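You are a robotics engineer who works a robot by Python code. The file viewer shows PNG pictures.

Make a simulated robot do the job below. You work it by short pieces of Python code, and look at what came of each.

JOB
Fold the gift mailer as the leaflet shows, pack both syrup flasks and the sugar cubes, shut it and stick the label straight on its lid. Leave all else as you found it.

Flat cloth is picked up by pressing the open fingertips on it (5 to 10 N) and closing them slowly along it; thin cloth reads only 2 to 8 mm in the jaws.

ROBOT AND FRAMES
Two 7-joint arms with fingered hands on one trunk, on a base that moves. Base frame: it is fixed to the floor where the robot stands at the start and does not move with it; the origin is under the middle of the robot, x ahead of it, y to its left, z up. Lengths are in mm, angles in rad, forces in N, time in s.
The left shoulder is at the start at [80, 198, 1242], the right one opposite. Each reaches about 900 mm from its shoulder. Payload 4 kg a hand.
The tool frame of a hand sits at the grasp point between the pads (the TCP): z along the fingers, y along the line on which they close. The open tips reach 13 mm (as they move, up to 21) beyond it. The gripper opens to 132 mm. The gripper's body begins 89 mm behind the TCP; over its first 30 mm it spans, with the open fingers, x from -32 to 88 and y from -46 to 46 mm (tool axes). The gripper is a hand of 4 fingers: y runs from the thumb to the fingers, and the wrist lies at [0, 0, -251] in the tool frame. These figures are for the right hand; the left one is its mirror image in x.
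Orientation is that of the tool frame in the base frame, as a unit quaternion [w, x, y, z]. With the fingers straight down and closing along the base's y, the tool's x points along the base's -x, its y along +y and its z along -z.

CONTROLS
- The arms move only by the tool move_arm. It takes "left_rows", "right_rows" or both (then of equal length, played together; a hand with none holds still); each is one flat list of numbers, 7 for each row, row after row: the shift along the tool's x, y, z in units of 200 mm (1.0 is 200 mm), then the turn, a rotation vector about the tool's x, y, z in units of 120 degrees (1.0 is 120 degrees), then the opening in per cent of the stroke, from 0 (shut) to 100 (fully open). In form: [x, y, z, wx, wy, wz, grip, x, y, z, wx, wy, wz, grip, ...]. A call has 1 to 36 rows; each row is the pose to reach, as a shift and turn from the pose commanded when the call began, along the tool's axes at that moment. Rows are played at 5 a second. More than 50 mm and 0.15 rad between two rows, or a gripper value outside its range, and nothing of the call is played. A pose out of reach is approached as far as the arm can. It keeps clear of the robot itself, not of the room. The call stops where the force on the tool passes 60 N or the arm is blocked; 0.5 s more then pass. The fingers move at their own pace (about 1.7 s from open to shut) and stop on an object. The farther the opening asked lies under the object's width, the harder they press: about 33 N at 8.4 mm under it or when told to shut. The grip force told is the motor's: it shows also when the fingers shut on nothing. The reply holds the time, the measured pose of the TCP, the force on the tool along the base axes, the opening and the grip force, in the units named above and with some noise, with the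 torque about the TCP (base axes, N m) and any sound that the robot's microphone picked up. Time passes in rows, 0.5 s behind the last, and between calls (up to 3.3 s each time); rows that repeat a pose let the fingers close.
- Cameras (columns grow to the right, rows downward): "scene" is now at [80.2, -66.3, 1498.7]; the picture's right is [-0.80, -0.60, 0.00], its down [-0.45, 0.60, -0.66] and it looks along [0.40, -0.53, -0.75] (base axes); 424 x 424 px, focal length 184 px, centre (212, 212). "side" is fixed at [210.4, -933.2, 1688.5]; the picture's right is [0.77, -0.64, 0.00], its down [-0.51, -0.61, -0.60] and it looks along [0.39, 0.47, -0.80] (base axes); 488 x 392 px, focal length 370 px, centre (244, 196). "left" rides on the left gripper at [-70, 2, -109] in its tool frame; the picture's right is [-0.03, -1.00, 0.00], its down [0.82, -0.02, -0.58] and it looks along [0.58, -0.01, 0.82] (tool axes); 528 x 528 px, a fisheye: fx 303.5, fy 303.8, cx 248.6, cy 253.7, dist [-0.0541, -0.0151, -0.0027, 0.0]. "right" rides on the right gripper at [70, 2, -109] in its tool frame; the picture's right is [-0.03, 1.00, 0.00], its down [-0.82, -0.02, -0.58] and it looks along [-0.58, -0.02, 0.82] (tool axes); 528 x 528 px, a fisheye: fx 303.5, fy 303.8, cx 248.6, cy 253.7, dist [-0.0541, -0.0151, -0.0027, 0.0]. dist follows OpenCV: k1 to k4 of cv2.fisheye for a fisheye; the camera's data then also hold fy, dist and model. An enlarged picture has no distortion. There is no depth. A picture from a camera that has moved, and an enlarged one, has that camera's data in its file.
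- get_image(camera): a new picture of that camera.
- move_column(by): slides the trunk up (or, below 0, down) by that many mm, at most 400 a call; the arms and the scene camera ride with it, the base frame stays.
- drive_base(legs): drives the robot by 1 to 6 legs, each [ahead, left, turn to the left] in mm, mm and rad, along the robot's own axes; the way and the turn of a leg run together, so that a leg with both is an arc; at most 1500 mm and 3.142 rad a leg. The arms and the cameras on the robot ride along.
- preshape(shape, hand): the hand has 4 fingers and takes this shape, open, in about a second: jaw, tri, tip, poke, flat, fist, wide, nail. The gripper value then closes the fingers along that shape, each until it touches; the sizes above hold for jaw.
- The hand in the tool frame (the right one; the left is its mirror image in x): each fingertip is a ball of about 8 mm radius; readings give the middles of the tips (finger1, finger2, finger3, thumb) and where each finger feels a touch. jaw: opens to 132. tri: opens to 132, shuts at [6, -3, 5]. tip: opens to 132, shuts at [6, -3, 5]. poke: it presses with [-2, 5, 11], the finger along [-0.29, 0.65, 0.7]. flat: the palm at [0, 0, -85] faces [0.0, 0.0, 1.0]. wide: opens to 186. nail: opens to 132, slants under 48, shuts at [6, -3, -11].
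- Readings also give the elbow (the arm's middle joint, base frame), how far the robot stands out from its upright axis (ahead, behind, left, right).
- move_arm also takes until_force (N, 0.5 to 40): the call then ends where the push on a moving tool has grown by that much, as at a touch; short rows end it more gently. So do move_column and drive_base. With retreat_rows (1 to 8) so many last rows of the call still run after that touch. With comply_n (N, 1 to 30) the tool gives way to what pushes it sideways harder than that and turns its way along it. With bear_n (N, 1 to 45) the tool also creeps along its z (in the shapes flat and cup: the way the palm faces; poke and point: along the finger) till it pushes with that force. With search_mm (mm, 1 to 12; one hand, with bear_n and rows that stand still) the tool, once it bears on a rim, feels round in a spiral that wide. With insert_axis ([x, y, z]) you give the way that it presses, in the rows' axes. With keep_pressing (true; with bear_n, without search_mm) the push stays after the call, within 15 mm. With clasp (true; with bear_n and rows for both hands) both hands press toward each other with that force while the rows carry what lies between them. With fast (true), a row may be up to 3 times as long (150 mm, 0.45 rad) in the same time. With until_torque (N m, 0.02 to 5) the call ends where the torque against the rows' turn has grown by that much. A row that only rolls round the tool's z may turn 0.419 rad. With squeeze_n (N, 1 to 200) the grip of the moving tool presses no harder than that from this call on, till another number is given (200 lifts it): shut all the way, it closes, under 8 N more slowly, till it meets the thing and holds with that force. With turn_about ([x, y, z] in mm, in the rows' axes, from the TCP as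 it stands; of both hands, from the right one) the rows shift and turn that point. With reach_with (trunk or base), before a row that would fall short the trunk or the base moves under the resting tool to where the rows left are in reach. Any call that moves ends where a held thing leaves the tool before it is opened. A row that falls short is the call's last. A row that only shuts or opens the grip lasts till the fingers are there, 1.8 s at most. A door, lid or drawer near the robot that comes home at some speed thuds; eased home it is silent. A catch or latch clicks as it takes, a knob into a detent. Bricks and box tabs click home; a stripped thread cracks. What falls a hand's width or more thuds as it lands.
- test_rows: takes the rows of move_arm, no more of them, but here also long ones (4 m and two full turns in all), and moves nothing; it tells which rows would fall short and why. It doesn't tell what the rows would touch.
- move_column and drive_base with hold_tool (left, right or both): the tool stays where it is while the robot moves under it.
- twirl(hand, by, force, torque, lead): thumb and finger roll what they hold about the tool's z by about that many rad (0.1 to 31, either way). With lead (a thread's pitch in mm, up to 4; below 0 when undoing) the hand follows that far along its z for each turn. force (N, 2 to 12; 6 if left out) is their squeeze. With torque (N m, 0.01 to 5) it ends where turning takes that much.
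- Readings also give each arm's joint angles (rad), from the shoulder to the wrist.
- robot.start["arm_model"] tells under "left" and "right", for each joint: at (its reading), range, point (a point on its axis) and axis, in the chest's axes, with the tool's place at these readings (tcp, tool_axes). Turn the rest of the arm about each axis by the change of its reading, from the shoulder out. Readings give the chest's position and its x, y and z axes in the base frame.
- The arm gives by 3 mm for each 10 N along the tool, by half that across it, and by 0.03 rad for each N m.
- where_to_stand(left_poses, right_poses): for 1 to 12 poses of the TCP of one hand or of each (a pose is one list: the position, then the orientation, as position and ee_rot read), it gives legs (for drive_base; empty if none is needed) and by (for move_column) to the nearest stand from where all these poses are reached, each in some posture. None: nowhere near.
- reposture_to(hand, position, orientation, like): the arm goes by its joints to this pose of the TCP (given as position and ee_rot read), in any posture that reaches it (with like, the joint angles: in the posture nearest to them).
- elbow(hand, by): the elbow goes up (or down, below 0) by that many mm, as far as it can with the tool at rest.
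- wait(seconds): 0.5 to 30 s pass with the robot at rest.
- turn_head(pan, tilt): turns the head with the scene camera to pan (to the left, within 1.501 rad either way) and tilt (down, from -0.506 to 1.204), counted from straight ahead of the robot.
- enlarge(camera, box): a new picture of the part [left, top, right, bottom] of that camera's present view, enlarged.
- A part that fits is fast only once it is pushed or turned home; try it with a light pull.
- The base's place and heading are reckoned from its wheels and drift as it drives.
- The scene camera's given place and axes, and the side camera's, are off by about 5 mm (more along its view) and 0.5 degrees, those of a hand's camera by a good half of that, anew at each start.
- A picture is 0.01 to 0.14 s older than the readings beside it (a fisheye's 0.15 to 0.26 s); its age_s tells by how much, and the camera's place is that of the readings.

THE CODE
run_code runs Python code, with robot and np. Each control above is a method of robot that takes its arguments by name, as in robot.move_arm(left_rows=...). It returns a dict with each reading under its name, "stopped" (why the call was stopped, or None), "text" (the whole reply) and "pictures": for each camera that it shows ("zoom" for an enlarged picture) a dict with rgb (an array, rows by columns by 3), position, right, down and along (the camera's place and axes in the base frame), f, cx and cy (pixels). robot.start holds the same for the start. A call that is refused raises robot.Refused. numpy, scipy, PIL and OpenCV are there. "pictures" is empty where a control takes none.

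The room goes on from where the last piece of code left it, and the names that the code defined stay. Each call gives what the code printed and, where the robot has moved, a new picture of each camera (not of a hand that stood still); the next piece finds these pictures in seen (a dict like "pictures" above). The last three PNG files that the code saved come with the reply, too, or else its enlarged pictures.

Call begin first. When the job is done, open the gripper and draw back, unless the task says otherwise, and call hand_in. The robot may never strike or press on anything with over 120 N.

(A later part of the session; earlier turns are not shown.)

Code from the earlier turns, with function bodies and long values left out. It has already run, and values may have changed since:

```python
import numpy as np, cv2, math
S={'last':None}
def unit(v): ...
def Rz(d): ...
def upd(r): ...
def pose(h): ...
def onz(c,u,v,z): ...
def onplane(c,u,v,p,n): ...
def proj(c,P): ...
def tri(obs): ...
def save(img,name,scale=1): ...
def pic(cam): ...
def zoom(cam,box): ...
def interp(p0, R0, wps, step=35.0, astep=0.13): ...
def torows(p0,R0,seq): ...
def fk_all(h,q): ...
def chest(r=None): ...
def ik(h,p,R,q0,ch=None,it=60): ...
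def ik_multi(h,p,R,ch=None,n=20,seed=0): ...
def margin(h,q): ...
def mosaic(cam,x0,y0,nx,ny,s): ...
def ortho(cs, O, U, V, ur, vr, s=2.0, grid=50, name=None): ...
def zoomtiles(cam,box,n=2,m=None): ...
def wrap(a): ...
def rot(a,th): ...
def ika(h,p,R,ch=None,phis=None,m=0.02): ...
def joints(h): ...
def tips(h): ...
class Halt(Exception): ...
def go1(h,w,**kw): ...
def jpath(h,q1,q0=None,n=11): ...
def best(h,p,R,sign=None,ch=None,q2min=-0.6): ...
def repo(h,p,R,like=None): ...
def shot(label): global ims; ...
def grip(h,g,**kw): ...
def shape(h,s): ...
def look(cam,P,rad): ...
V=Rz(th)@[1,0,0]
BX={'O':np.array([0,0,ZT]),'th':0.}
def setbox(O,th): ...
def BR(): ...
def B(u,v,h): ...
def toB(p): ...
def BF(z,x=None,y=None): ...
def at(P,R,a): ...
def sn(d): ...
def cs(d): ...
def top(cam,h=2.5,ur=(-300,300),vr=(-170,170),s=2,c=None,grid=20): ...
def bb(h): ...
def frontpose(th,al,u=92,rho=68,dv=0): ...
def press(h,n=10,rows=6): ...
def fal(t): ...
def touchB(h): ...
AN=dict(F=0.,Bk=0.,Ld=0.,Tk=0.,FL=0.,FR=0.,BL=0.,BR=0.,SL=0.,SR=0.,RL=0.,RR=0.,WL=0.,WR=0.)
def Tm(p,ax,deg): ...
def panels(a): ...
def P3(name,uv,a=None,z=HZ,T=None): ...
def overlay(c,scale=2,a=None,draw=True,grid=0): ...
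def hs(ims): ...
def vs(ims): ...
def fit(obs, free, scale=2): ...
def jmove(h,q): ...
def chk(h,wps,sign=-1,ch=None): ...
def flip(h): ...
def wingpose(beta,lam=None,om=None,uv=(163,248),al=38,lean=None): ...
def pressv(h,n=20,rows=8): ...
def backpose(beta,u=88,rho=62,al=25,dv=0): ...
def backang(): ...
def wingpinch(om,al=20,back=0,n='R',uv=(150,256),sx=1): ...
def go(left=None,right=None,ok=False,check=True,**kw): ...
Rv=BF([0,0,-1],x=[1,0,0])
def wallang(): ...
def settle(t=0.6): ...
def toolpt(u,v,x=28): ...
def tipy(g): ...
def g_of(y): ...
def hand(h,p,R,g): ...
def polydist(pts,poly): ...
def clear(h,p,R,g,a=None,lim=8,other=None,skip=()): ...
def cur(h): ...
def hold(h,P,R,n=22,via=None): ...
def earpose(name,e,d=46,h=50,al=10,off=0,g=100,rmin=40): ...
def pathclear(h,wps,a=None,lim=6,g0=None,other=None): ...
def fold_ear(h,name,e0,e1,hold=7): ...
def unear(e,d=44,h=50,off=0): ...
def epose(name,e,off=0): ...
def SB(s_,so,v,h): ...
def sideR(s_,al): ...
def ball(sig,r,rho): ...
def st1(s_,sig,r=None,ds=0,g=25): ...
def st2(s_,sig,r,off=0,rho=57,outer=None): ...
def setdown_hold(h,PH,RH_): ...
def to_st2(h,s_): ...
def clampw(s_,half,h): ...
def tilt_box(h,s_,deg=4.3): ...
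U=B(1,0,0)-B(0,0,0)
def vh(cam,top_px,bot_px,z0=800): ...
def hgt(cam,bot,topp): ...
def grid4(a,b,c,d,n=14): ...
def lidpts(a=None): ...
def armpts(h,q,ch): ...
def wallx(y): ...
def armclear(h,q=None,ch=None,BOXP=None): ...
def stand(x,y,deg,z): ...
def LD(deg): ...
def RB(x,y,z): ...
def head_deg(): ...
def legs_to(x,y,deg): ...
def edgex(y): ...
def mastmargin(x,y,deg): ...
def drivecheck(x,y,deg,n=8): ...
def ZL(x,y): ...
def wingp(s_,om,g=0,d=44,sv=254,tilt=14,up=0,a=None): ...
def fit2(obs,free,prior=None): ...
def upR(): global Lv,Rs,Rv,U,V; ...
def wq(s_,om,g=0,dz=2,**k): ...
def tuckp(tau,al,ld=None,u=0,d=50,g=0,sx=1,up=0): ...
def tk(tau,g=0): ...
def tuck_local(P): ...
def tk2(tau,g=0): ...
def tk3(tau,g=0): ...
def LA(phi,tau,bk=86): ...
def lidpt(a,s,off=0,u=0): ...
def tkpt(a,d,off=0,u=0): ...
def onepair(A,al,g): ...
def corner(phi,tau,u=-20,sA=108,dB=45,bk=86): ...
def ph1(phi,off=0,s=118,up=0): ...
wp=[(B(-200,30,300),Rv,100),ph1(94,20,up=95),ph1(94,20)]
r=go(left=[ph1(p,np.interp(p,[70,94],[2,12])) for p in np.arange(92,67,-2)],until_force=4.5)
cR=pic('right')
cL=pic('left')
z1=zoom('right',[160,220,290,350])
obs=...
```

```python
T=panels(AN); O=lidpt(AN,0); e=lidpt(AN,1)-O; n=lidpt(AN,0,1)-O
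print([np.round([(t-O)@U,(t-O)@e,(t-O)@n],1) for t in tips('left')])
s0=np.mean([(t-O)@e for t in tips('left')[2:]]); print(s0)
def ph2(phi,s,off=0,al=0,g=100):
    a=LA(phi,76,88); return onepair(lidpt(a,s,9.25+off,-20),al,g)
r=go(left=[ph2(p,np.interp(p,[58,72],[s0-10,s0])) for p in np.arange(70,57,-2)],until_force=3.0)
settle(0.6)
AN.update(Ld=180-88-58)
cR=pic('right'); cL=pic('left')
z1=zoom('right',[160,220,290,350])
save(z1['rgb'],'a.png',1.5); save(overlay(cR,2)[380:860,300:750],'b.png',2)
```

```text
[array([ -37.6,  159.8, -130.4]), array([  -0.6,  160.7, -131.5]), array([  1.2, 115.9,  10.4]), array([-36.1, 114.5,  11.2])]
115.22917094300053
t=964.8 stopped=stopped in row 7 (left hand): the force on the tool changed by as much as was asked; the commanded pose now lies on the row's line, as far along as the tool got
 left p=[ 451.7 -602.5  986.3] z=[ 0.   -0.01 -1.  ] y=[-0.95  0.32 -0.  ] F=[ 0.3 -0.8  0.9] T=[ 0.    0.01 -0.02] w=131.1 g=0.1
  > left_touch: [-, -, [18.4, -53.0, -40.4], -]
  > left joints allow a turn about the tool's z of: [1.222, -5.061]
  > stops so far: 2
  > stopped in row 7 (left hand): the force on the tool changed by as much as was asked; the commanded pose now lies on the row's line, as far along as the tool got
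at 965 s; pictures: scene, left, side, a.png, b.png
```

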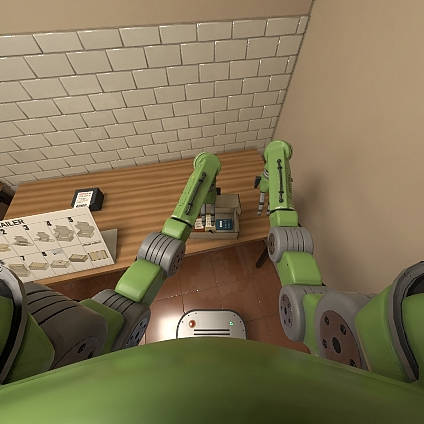

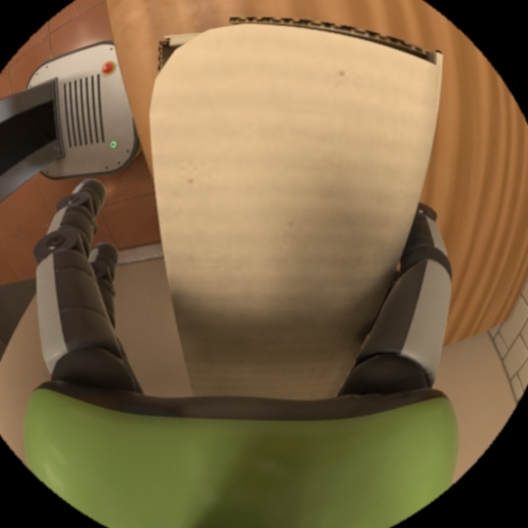

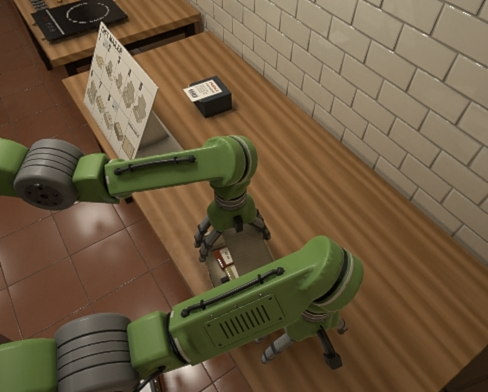

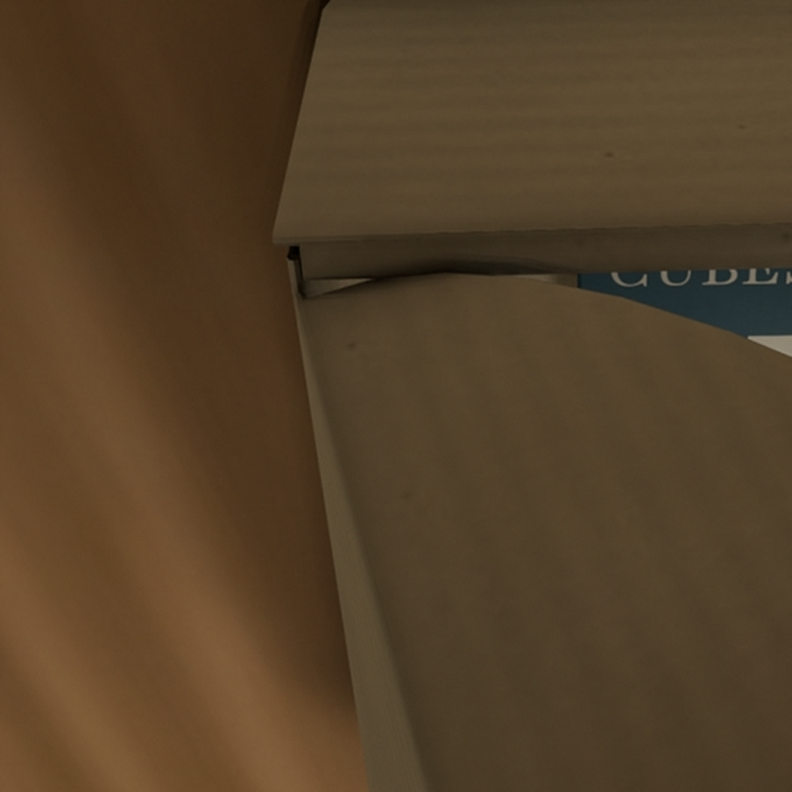

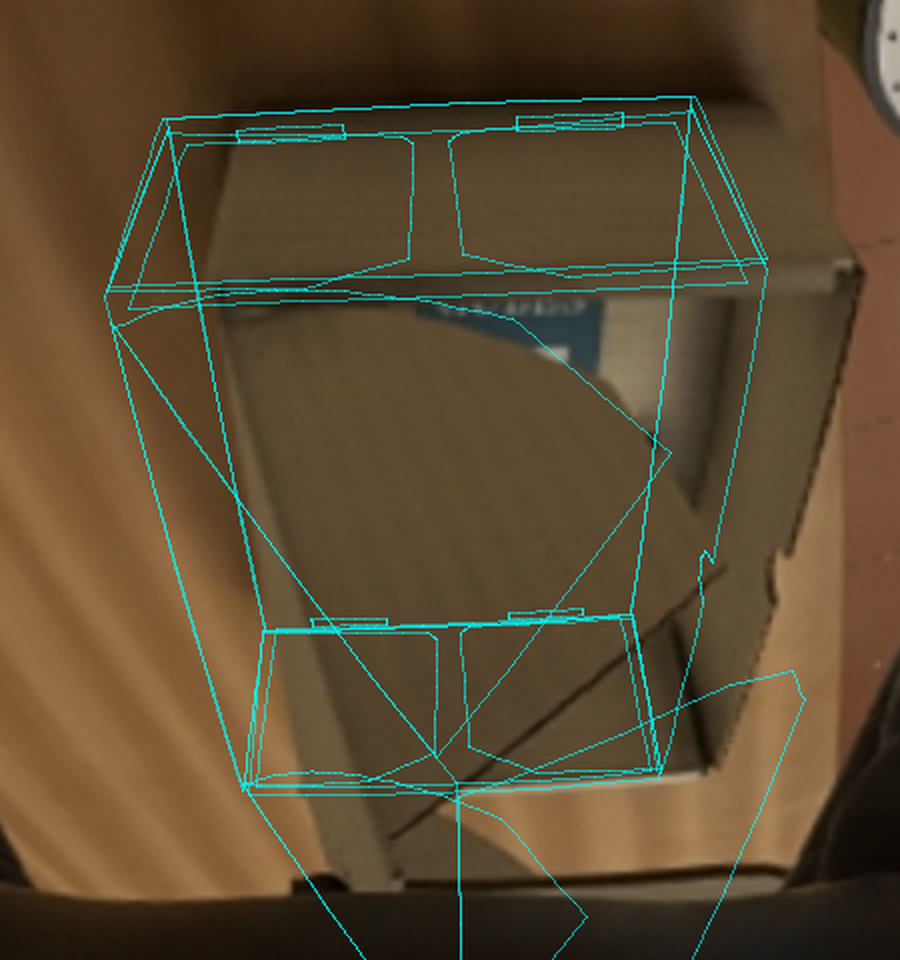

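```python
p,R=pose('left')
go(left=[(p+V*20+[0,0,6],R,100),(p+V*42+[0,0,22],R,100),(p+V*48+[0,0,100],R,100),(B(-200,10,300),Rv,100)],step=10,quiet=True)
settle(1.0)
setbox(B(0,-25,0),BX['th']+2); AN.update(Ld=3,Tk=76)
cR=pic('right'); cL=pic('left')
save(overlay(cR,2),'a.png'); save(overlay(cL,2),'b.png')
```

```text
at 974 s; pictures: scene, left, side, a.png, b.png
```

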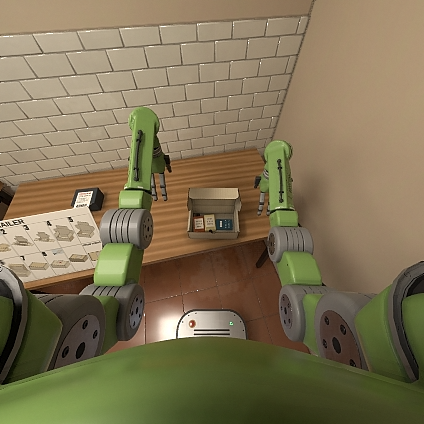

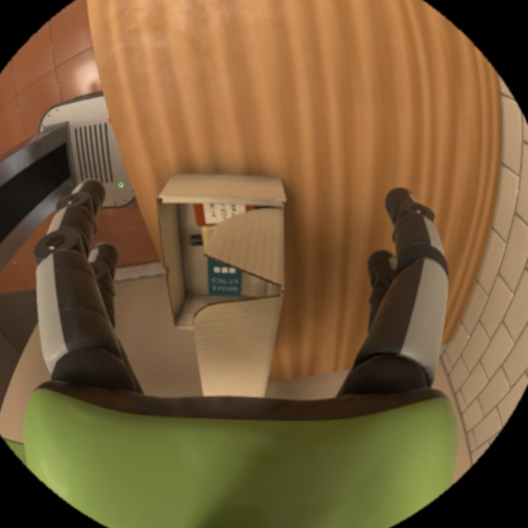

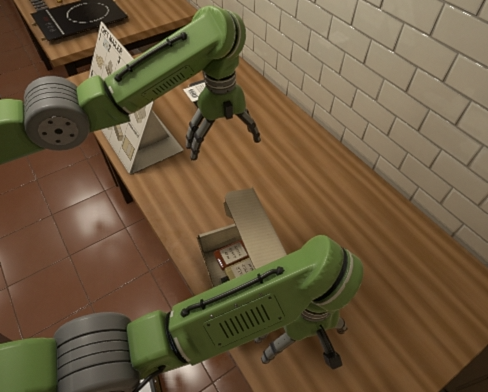

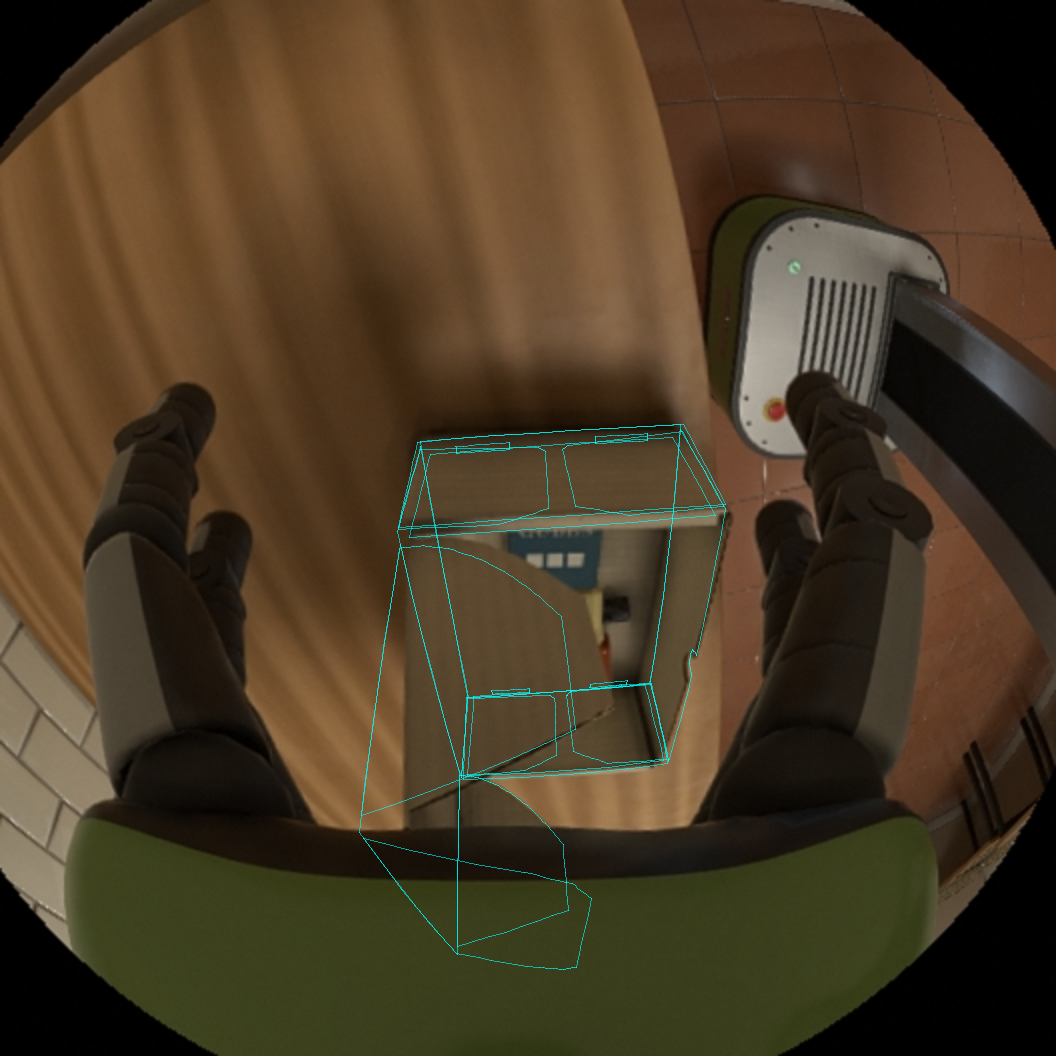

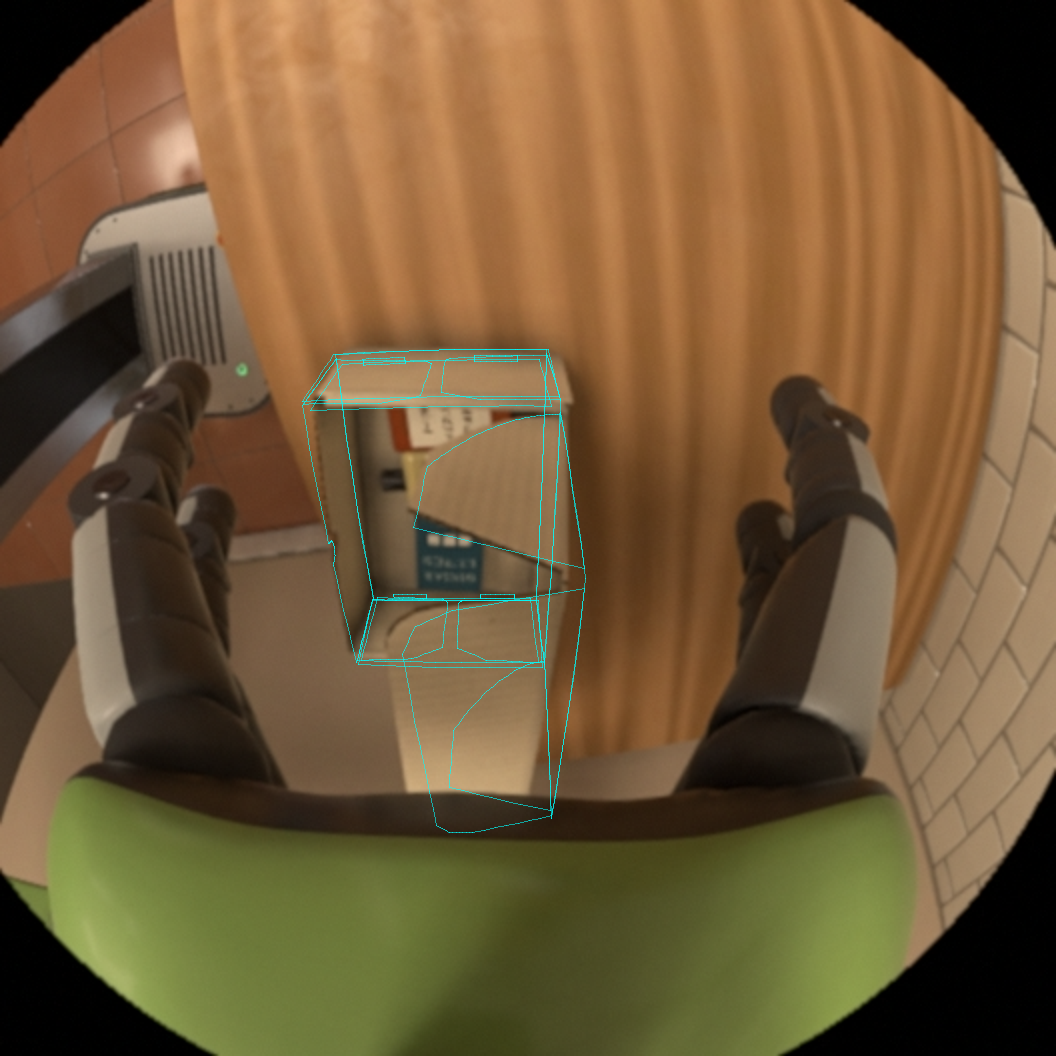

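```python
obs=[(cR,'F',(118,-157.5),(729,515)),(cR,'F',(-118,-157.5),(668,760)),(cR,'SR',(202.5,78),(403,527)),(cR,'SR',(121,78),(421,443)),(cR,'WR',(182,275.5),(612,707)),(cR,'WR',(110,300),(409,810)),
(cL,'F',(-118,-157.5),(316,402),.5),(cL,'F',(118,-157.5),(355,655),.5),(cL,'Ld',(-110,306.5),(566,578),.5),(cL,'WL',(-182,275.5),(408,510),.5),(cL,'SL',(-202.5,78),(573,402),.5)]
fit2(obs,['u','v','th','Ld','WR','WL']); upR()
print('corner margins',[round(B(u,-78,0)[0]-edgex(B(u,-78,0)[1])) for u in (-122,122)])
def Wp(pitch=30,u=103,v=0,h=45,back=0,g=100):
    z=-U*cs(pitch)+np.array([0,0,-sn(pitch)]); x=-U*(-sn(pitch))*(-1)+np.array([0,0,cs(pitch)])
    x=unit(x-z*(x@z)); R=np.column_stack([x,np.cross(z,x),z])
    return (B(u,v,h)-z*back,R,g)
for pt in (30,40,50):
    for v,back in ((0,0),(70,0),(0,70)):
        w=Wp(pt,v=v,back=back); q=best('right',w[0],w[1],sign=-1); print(pt,v,back,None if q is None else (np.round(q,2),armclear('right',q)))
print(Wp()[1].round(2),joints('right'),chest()[0])
```

```text
{'u': np.float64(-1.1), 'v': np.float64(1.4), 'th': np.float64(-1.7), 'Ld': np.float64(5.5), 'WR': np.float64(-1.6), 'WL': np.float64(-2.2)} res [-1, -1, -6, 4, 0, -2, 0, -3, 0, 0, -2, 4, -3, -1, -1, 2, -2, 1, -3, 0, -3, -2]
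{'O': array([ 460.16, -624.55,  800.  ]), 'th': np.float64(-17.734183283335813)} {'F': 88.5, 'Bk': 88.0, 'Ld': 8.5, 'Tk': 76.0, 'WL': 86.6, 'WR': 79.6}
corner margins [66, 14]
30 0 0 None
30 70 0 None
30 0 70 None
40 0 0 (array([ 0.22,  0.63,  0.02,  0.53,  1.41, -1.79,  0.12]), {'leaf': (606, 7), 'box': (-9, 7), 'wall': (556, 6), 'rwall': 181})
40 70 0 None
40 0 70 (array([ 0.32,  0.52,  0.25,  0.55,  1.49, -2.03,  0.28]), {'leaf': (661, 7), 'box': (49, 7), 'wall': (567, 6), 'rwall': 130})
50 0 0 (array([ 0.16,  0.41,  0.32,  0.6 ,  1.25, -1.79,  0.28]), {'leaf': (583, 7), 'box': (-24, 7), 'wall': (553, 6), 'rwall': 211})
50 70 0 None
50 0 70 (array([ 0.25,  0.4 ,  0.27,  0.86,  1.4 , -2.1 ,  0.5 ]), {'leaf': (630, 7), 'box': (28, 7), 'wall': (563, 6), 'rwall': 168})
[[ 0.15  0.95  0.26]
 [ 0.48 -0.3   0.82]
 [ 0.87  0.   -0.5 ]] [ 0.06  0.29  0.78  0.81  0.91 -2.4  -2.27] [ -72.4 -441.7 1402.5]
at 974 s; pictures: none, as the robot has not moved
```

```python
def Wp(pitch=43,u=96,v=0,h=45,back=0,g=100):
    z=-U*cs(pitch)+np.array([0,0,-sn(pitch)]); x=U*sn(pitch)+np.array([0,0,-cs(pitch)])
    R=np.column_stack([x,np.cross(z,x),z]); return (B(u,v,h)-z*back,R,g)
go(left=[(B(-230,-40,300),Rv,100)],right=[(B(240,-30,220),Rv,100)],quiet=True)
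r=robot.drive_base(legs=[[65,0,0]]); upd(r); r=robot.move_column(by=1335-chest()[0][2]); upd(r)
print(r['robot x, y, heading'],toB(pose('left')[0]),toB(pose('right')[0]))
for v,back in ((0,90),(0,0),(65,0)):
    w=Wp(v=v,back=back); q=best('right',w[0],w[1],sign=-1); print(v,back,None if q is None else (np.round(q,2),armclear('right',q)))
r=robot.preshape(shape='wide',hand='right'); upd(r); print(r['right_fingertips'],r['right_width'])
go(right=[Wp(back=85)],left=[(B(-220,0,250),Rv,100)])
settle(0.6)
cR=pic('right'); save(overlay(cR,2),'a.png')
```

```text
[-19.0, -457.3, -0.318] [-229.14   23.99  223.8 ] [242.19  34.03 144.4 ]
0 90 (array([ 0.36,  0.08,  0.59,  1.07,  1.85, -2.55, -2.24]), {'leaf': (669, 2), 'box': (64, 6), 'wall': (568, 6), 'rwall': 133})
0 0 (array([ 0.21,  0.07,  0.45,  1.08,  1.58, -2.18, -2.5 ]), {'leaf': (612, 6), 'box': (1, 6), 'wall': (554, 6), 'rwall': 196})
65 0 (array([ 0.18,  0.45,  0.12,  0.97,  1.51, -2.08, -2.6 ]), {'leaf': (628, 6), 'box': (9, 6), 'wall': (490, 6), 'rwall': 176})
[[17.4, 102.1, -11.7], [-17.5, 100.7, -11.7], [-18.4, -102.8, -11.8], [19.7, -100.7, -14.0]] 185.9
left hand would fall short: row 2, 4, 5, 6 (row 2: joint 3, 6 at its end (1 is at the shoulder); short by 3.0 mm and 0.0 rad; the last pose is in reach with the trunk moved by 50.0 mm; with reach_with the robot looks for a place from which the rows are in reach)
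left fingertips at the last pose, as now bent (base frame): [[464.0, -376.0, 1044.0], [453.0, -410.0, 1044.0], [594.0, -455.0, 1044.0], [605.0, -421.0, 1044.0]]
right fingertips at the last pose, as now bent (base frame): [[311.0, -764.0, 897.0], [319.0, -741.0, 923.0], [512.0, -803.0, 923.0], [503.0, -828.0, 898.0]]
Traceback (most recent call last):
  File "code163", line 10, in <module>
    go(right=[Wp(back=85)],left=[(B(-220,0,250),Rv,100)])
    ~~^^^^^^^^^^^^^^^^^^^^^^^^^^^^^^^^^^^^^^^^^^^^^^^^^^^
Halt: test failed, nothing moved
at 979 s; pictures: scene, right, left, side
```

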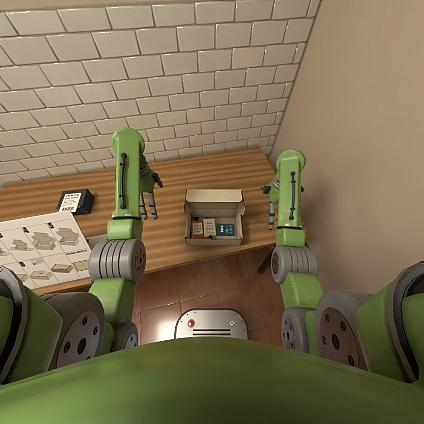

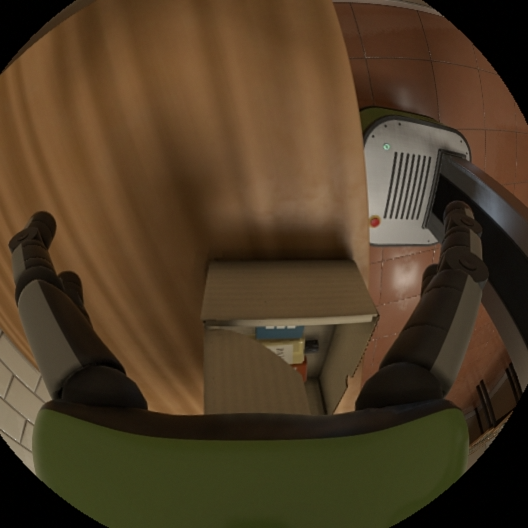

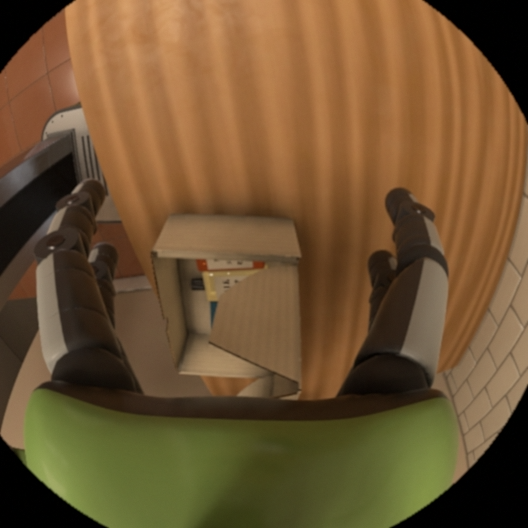

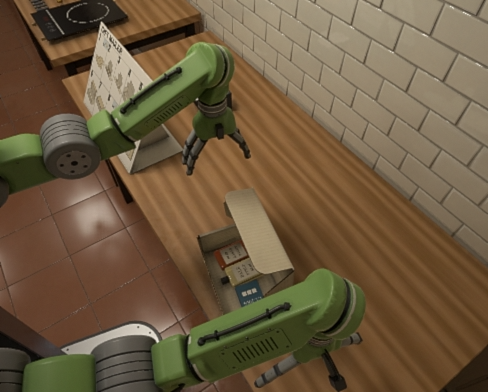

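```python
r=robot.preshape(shape='jaw',hand='right'); upd(r)
r=robot.drive_base(legs=[[-80,0,0]]); upd(r)
def stopP(al,dv=0,u=0,h=45,g=100,up=0):
    z=V*sn(al)+np.array([0,0,-cs(al)]); x=-V*cs(al)+np.array([0,0,-sn(al)])
    R=np.column_stack([x,np.cross(z,x),z]); tip=B(u,-78.5-8+dv,h+up)
    return (tip+x*18-z*5,R,g)
print(toB(pose('right')[0]),toB(pose('left')[0]),chest()[0])
wp=[(B(200,-150,150),Rz(-45)@Rv,100),stopP(30,-35,u=60,up=70),stopP(30,-20)]
print(pathclear('right',wp,g0=100),[best('right',w[0],w[1],sign=-1) is not None for w in wp+[stopP(30,70)]])
go(right=wp)
settle(0.6); save(overlay(pic('right'),2),'a.png')
```

```text
[240.6 -47.  145.2] [-229.67  -57.76  223.2 ] [ -91.8 -436.4 1337. ]
None [True, True, True, True]
t=986.1 stopped=None
 right p=[ 344.8 -587.3  839.5] z=[ 0.47 -0.15 -0.87] y=[ 0.31  0.95 -0.  ] F=[-0.1 -0.2  0.5] T=[ 0.03  0.01 -0.01] w=131.3 g=0.0
  > right joints allow a turn about the tool's z of: [3.491, -2.443]
  > stops so far: 2
at 987 s; pictures: scene, right, left, side, a.png
```

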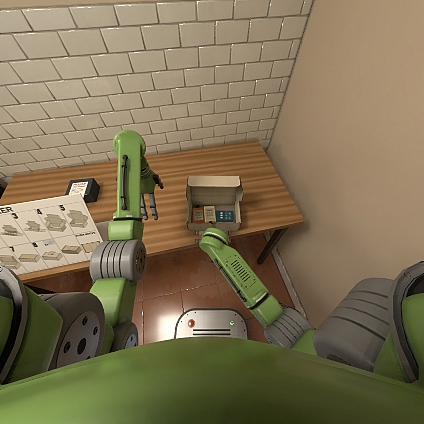

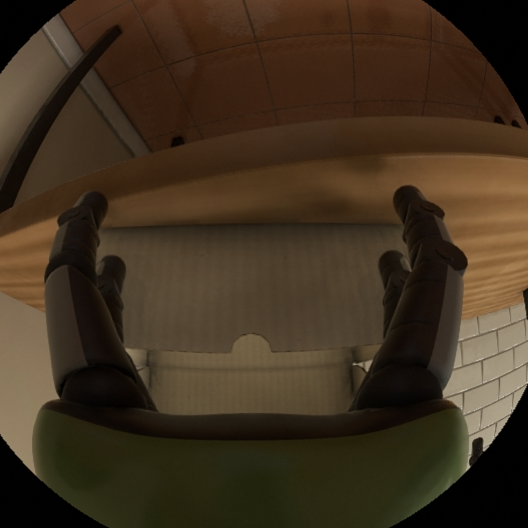

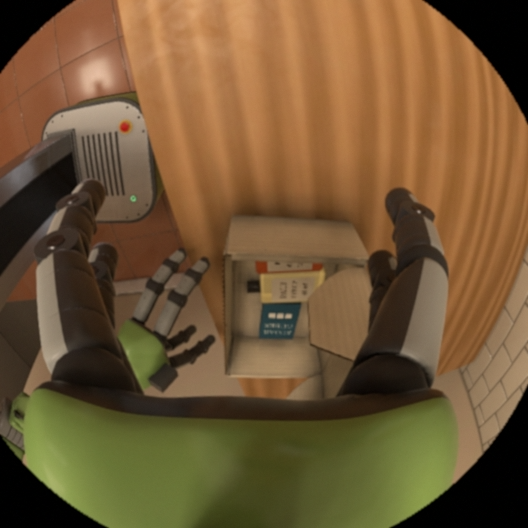

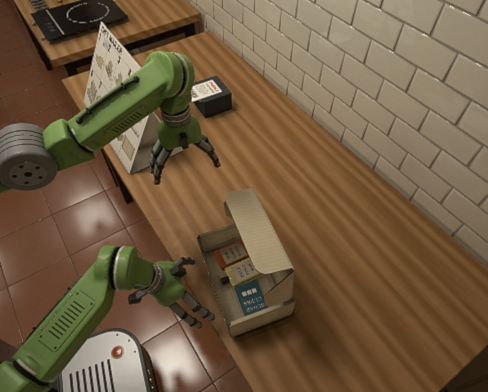

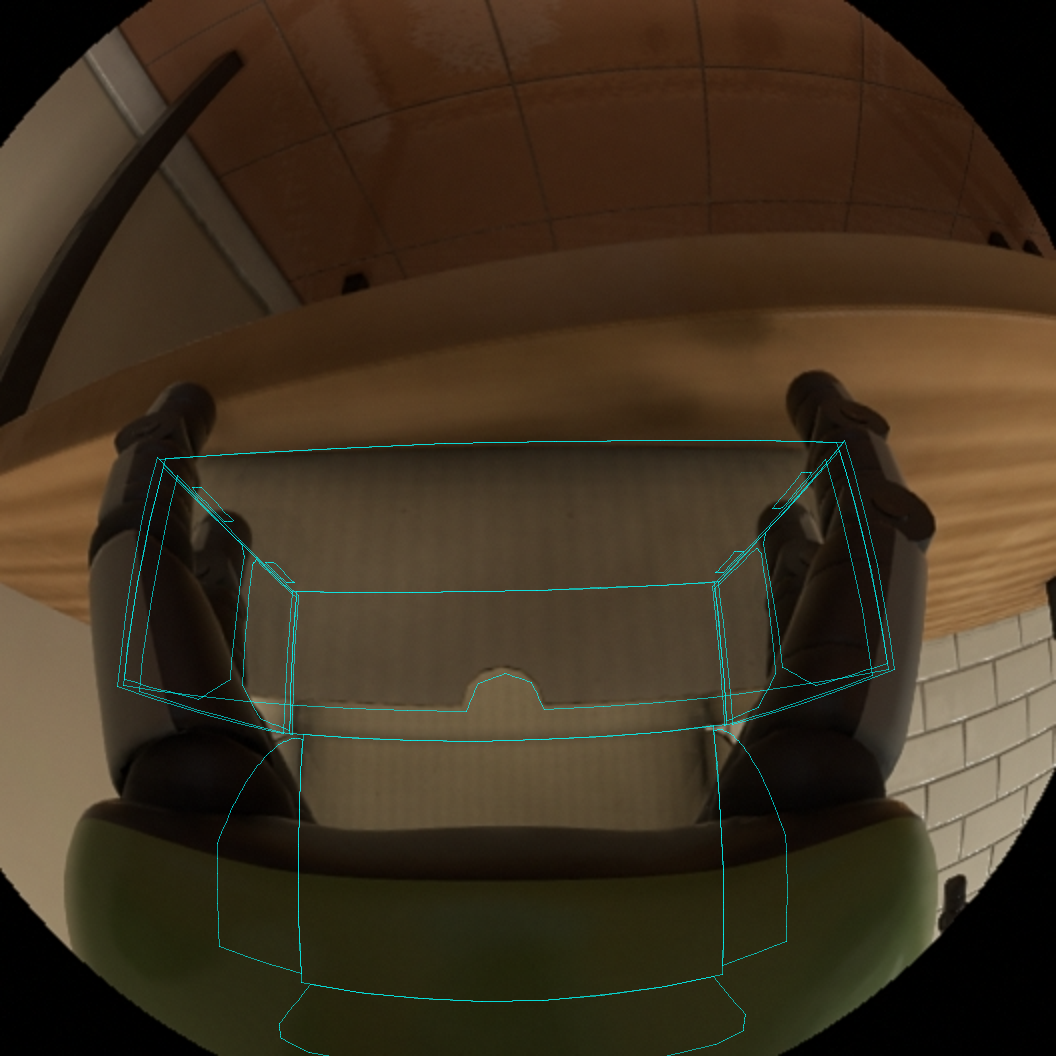

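```python
r=go(right=[stopP(30,75)],until_force=6,step=6); print(toB(tips('right')[1]))
setbox(B(0,75,0),BX['th']); S['boxp']=lidpts()
go(right=[stopP(30,-3),stopP(50,-3),stopP(50,-1)],step=10,quiet=True)
r=robot.drive_base(legs=[[75,0,0]],hold_tool='right'); upd(r); print(r['stopped'],r['robot x, y, heading'],toB(pose('left')[0]))
go(left=[(B(-220,0,215),Rv,100)],quiet=True)
settle(0.6); cR=pic('right'); cL=pic('left')
save(hs([overlay(cR,1.5),overlay(cL,1.5)]),'a.png'); print([np.round(toB(t),1) for t in tips('right')],chest()[0])
```

```text
t=991.5 stopped=None
 right p=[ 432.8 -616.   839.3] z=[ 0.48 -0.15 -0.86] y=[0.31 0.95 0.  ] F=[-1.8  0.8  1. ] T=[-0.03 -0.01  0.  ] w=131.7 g=0.1
  > right_touch: [-, [-24.8, 74.4, 8.4], [-24.8, -75.2, 7.5], -]
  > right joints allow a turn about the tool's z of: [3.665, -2.269]
  > stops so far: 2
[-74.37 -10.88  44.27]
None [-16.6, -458.8, -0.314] [-228.    -53.59  222.1 ]
[array([ -73.4, -110.7,   17.8]), array([-74.2, -88. ,  45.2]), array([ 75. , -87.5,  45.7]), array([  74.8, -111.6,   17.2])] [ -16.3 -461.4 1345.5]
at 997 s; pictures: scene, right, left, side, a.png
```

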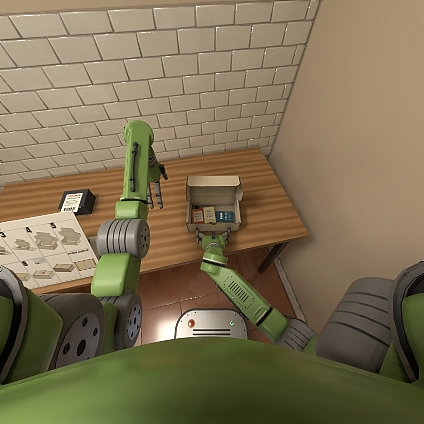

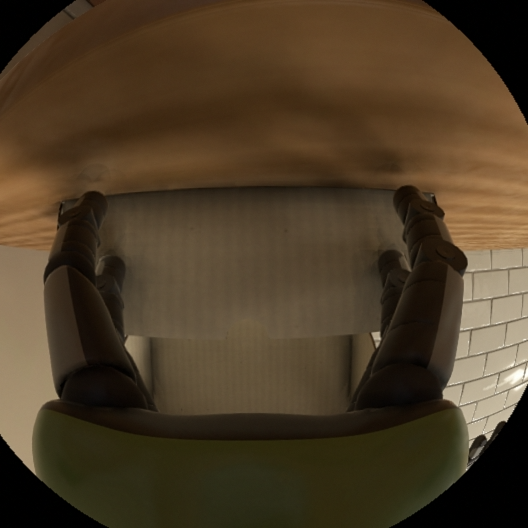

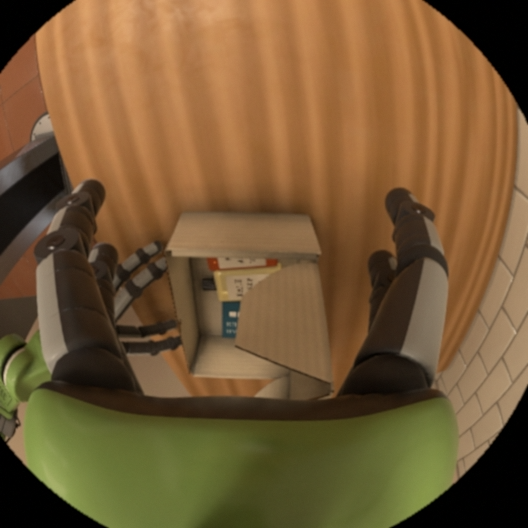

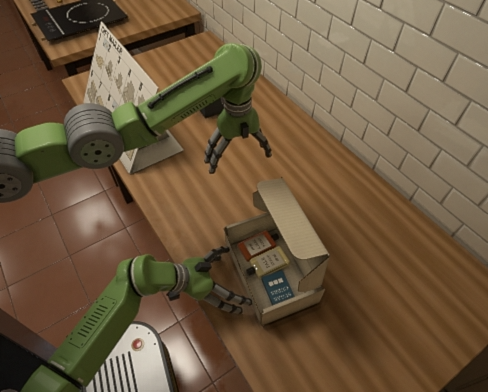

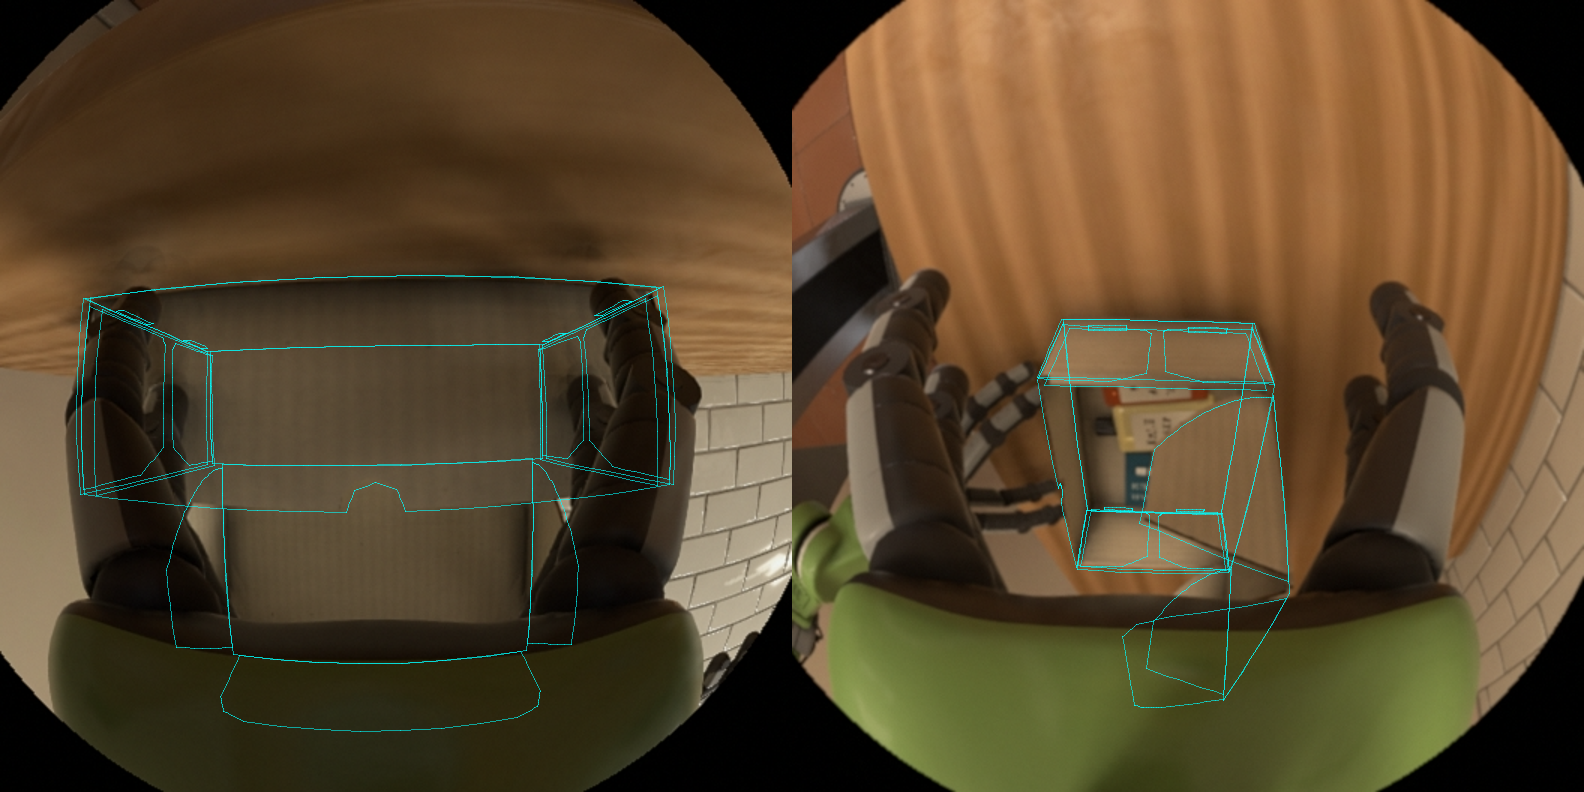

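```python
def ph2(phi,s,off=0,al=0,g=100,u=-20):
    a=LA(phi,76,88); return onepair(lidpt(a,s,9.25+off,u),al,g)
wp=[ph2(84,124,22,u=-200),ph2(84,124,22)]
print(pathclear('left',wp,g0=100,other=cur('right')))
for phi in (60,50,45,40):
    w=ph2(phi,112,0,np.interp(phi,[40,60],[4,0]),np.interp(phi,[40,60],[80,100])); print(phi,clear('left',w[0],w[1],w[2],LA(phi,76,88),lim=25,other=cur('right')))
r=go(left=wp,until_force=3,quiet=True,step=20); print(r['stopped'])
r=go(left=[ph2(p,np.interp(p,[55,84],[116,124]),np.interp(p,[68,84],[0,8])) for p in np.arange(83,54,-2)]+[ph2(55,116)]*2,until_force=6)
settle(0.6); AN.update(Ld=180-88-55)
cR=pic('right'); cL=pic('left')
save(hs([overlay(cR,1.5),overlay(cL,1.5)]),'a.png'); save(look('side',B(0,0,80),170)['rgb'],'b.png',2)
```

```text
None
60 Ld:tip- -0(out) Tk:mid- 8(out)
50 Ld:tip- -0(out) Tk:mid- 17(in)
45 Ld:tip- -0(out) Tk:dist- 21(in)
40 Ld:tip- -0(out) Tk:tip+ 23(out)
None
t=1009.7 stopped=stopped in row 11 (left hand): the force on the tool changed by as much as was asked; the commanded pose now lies on the row's line, as far along as the tool got
 left p=[ 508.6 -616.6 1003.1] z=[ 0.01 -0.   -1.  ] y=[-0.95  0.3  -0.01] F=[ 2.8 -2.3  2.3] T=[-0.07 -0.19 -0.06] w=131.6 g=0.0
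  > left_touch: [-, -, [17.9, -67.7, 7.3], [-19.0, -68.1, 7.3]]
  > right_touch: [-, [-22.7, 80.1, 11.4], [-23.1, -78.9, 11.0], -]
  > left joints allow a turn about the tool's z of: [1.396, -4.887]
  > stops so far: 2
  > stopped in row 11 (left hand): the force on the tool changed by as much as was asked; the commanded pose now lies on the row's line, as far along as the tool got
at 1010 s; pictures: scene, left, side, a.png, b.png
```

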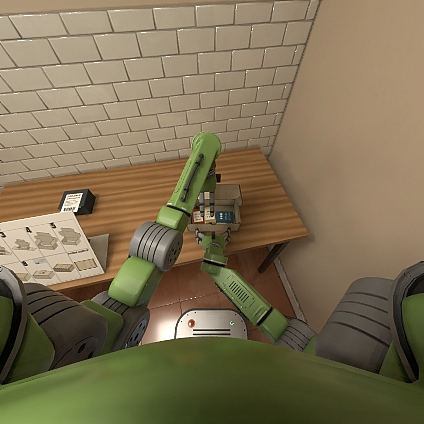

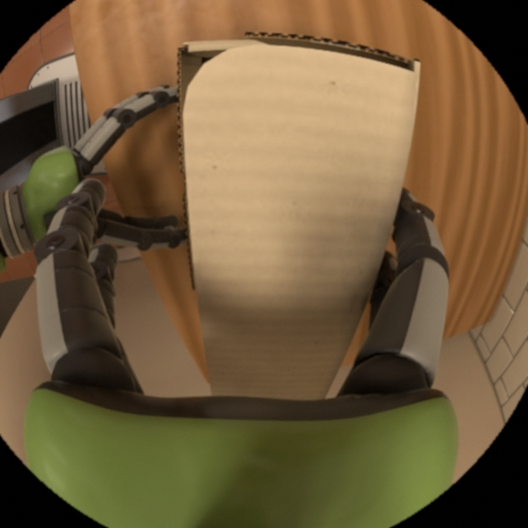

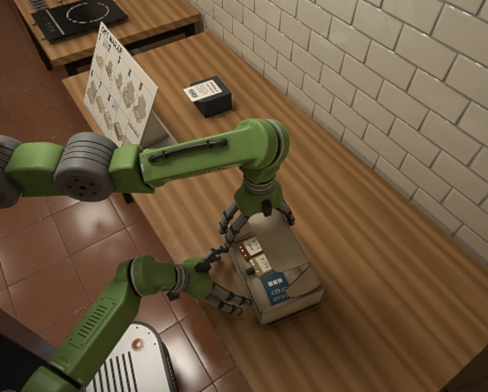

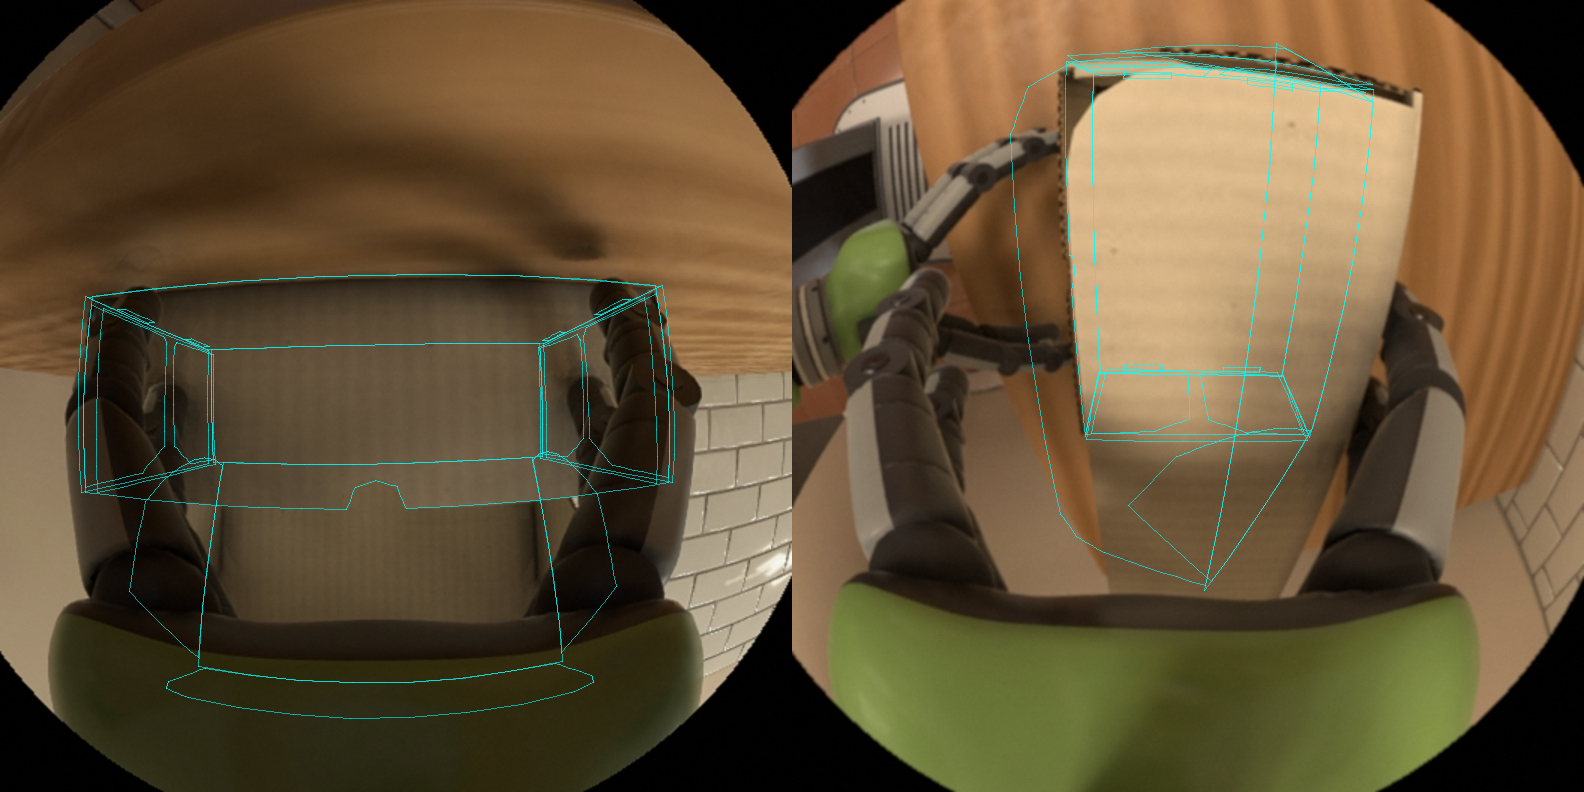

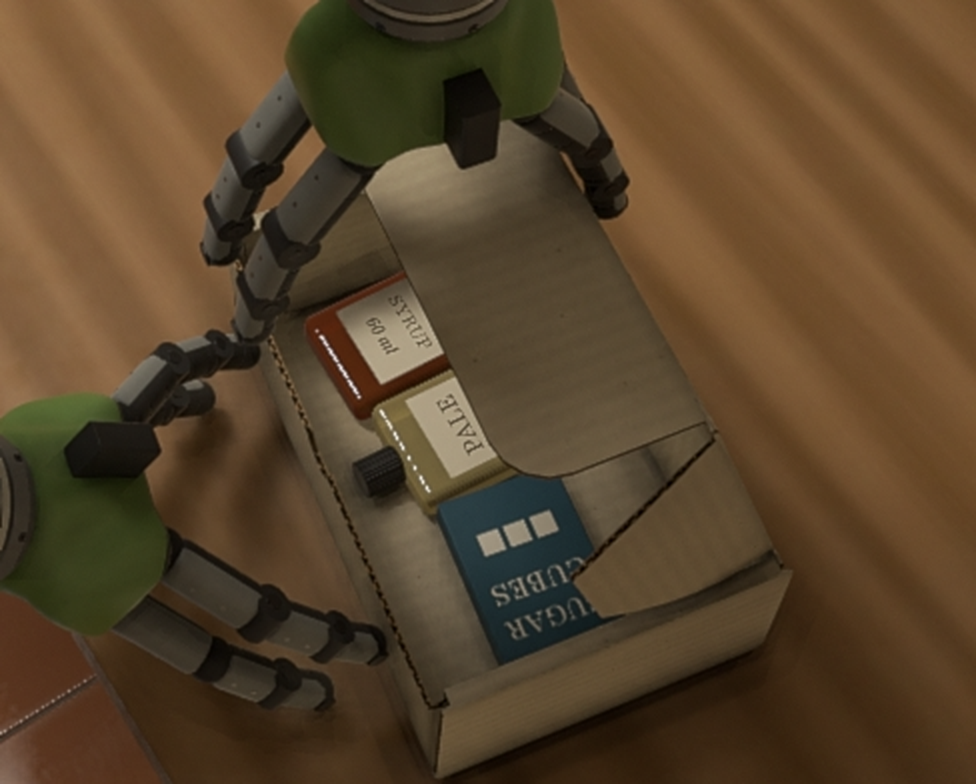

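```python
go(left=[ph2(p,122,np.interp(p,[68,84],[0,8])) for p in (68,71,74,77)],quiet=True)
AN.update(Ld=180-88-76,WR=79)
def wpush(phi,om,off=0,s=98,d=52,tilt=25):
    a=LA(phi,76,88); a['WR']=om
    P=np.ravel(P3('WR',(110+d,157.5+s),a,1.25-9.25-off))
    z=-U*sn(tilt)+np.array([0,0,-cs(tilt)]); x=U*cs(tilt)+np.array([0,0,-sn(tilt)])
    R=np.column_stack([x,np.cross(z,x),z]); return (P+x*18-z*5,R,0)
wp=[stopP(45,-30),stopP(25,-45,u=130,up=50,g=50),(B(215,-70,160),Rz(-30)@Rv,0),wpush(76,79,30),wpush(76,79,8)]
print(toB(wp[-1][0])); print(pathclear('right',wp,g0=100,other=cur('left')))
go(right=wp)
settle(0.6); cR=pic('right'); save(overlay(cR,2),'a.png'); print(armclear('right'))
```

```text
[155.28   9.28 162.66]
None
t=1017.1 stopped=None
 right p=[ 495.7 -797.2  961.9] z=[ 0.12  0.4  -0.91] y=[-0.95  0.31  0.01] F=[ 0.7 -0.9 -1.1] T=[-0.02  0.   -0.04] w=0.1 g=18.0
  > left_touch: [-, -, [19.3, -59.1, -22.2], -]
  > right joints allow a turn about the tool's z of: [5.585, -1.047]
  > stops so far: 2
{'leaf': (654, 6), 'box': (42, 6), 'wall': (474, 6), 'rwall': 190}
at 1018 s; pictures: scene, right, left, side, a.png
```

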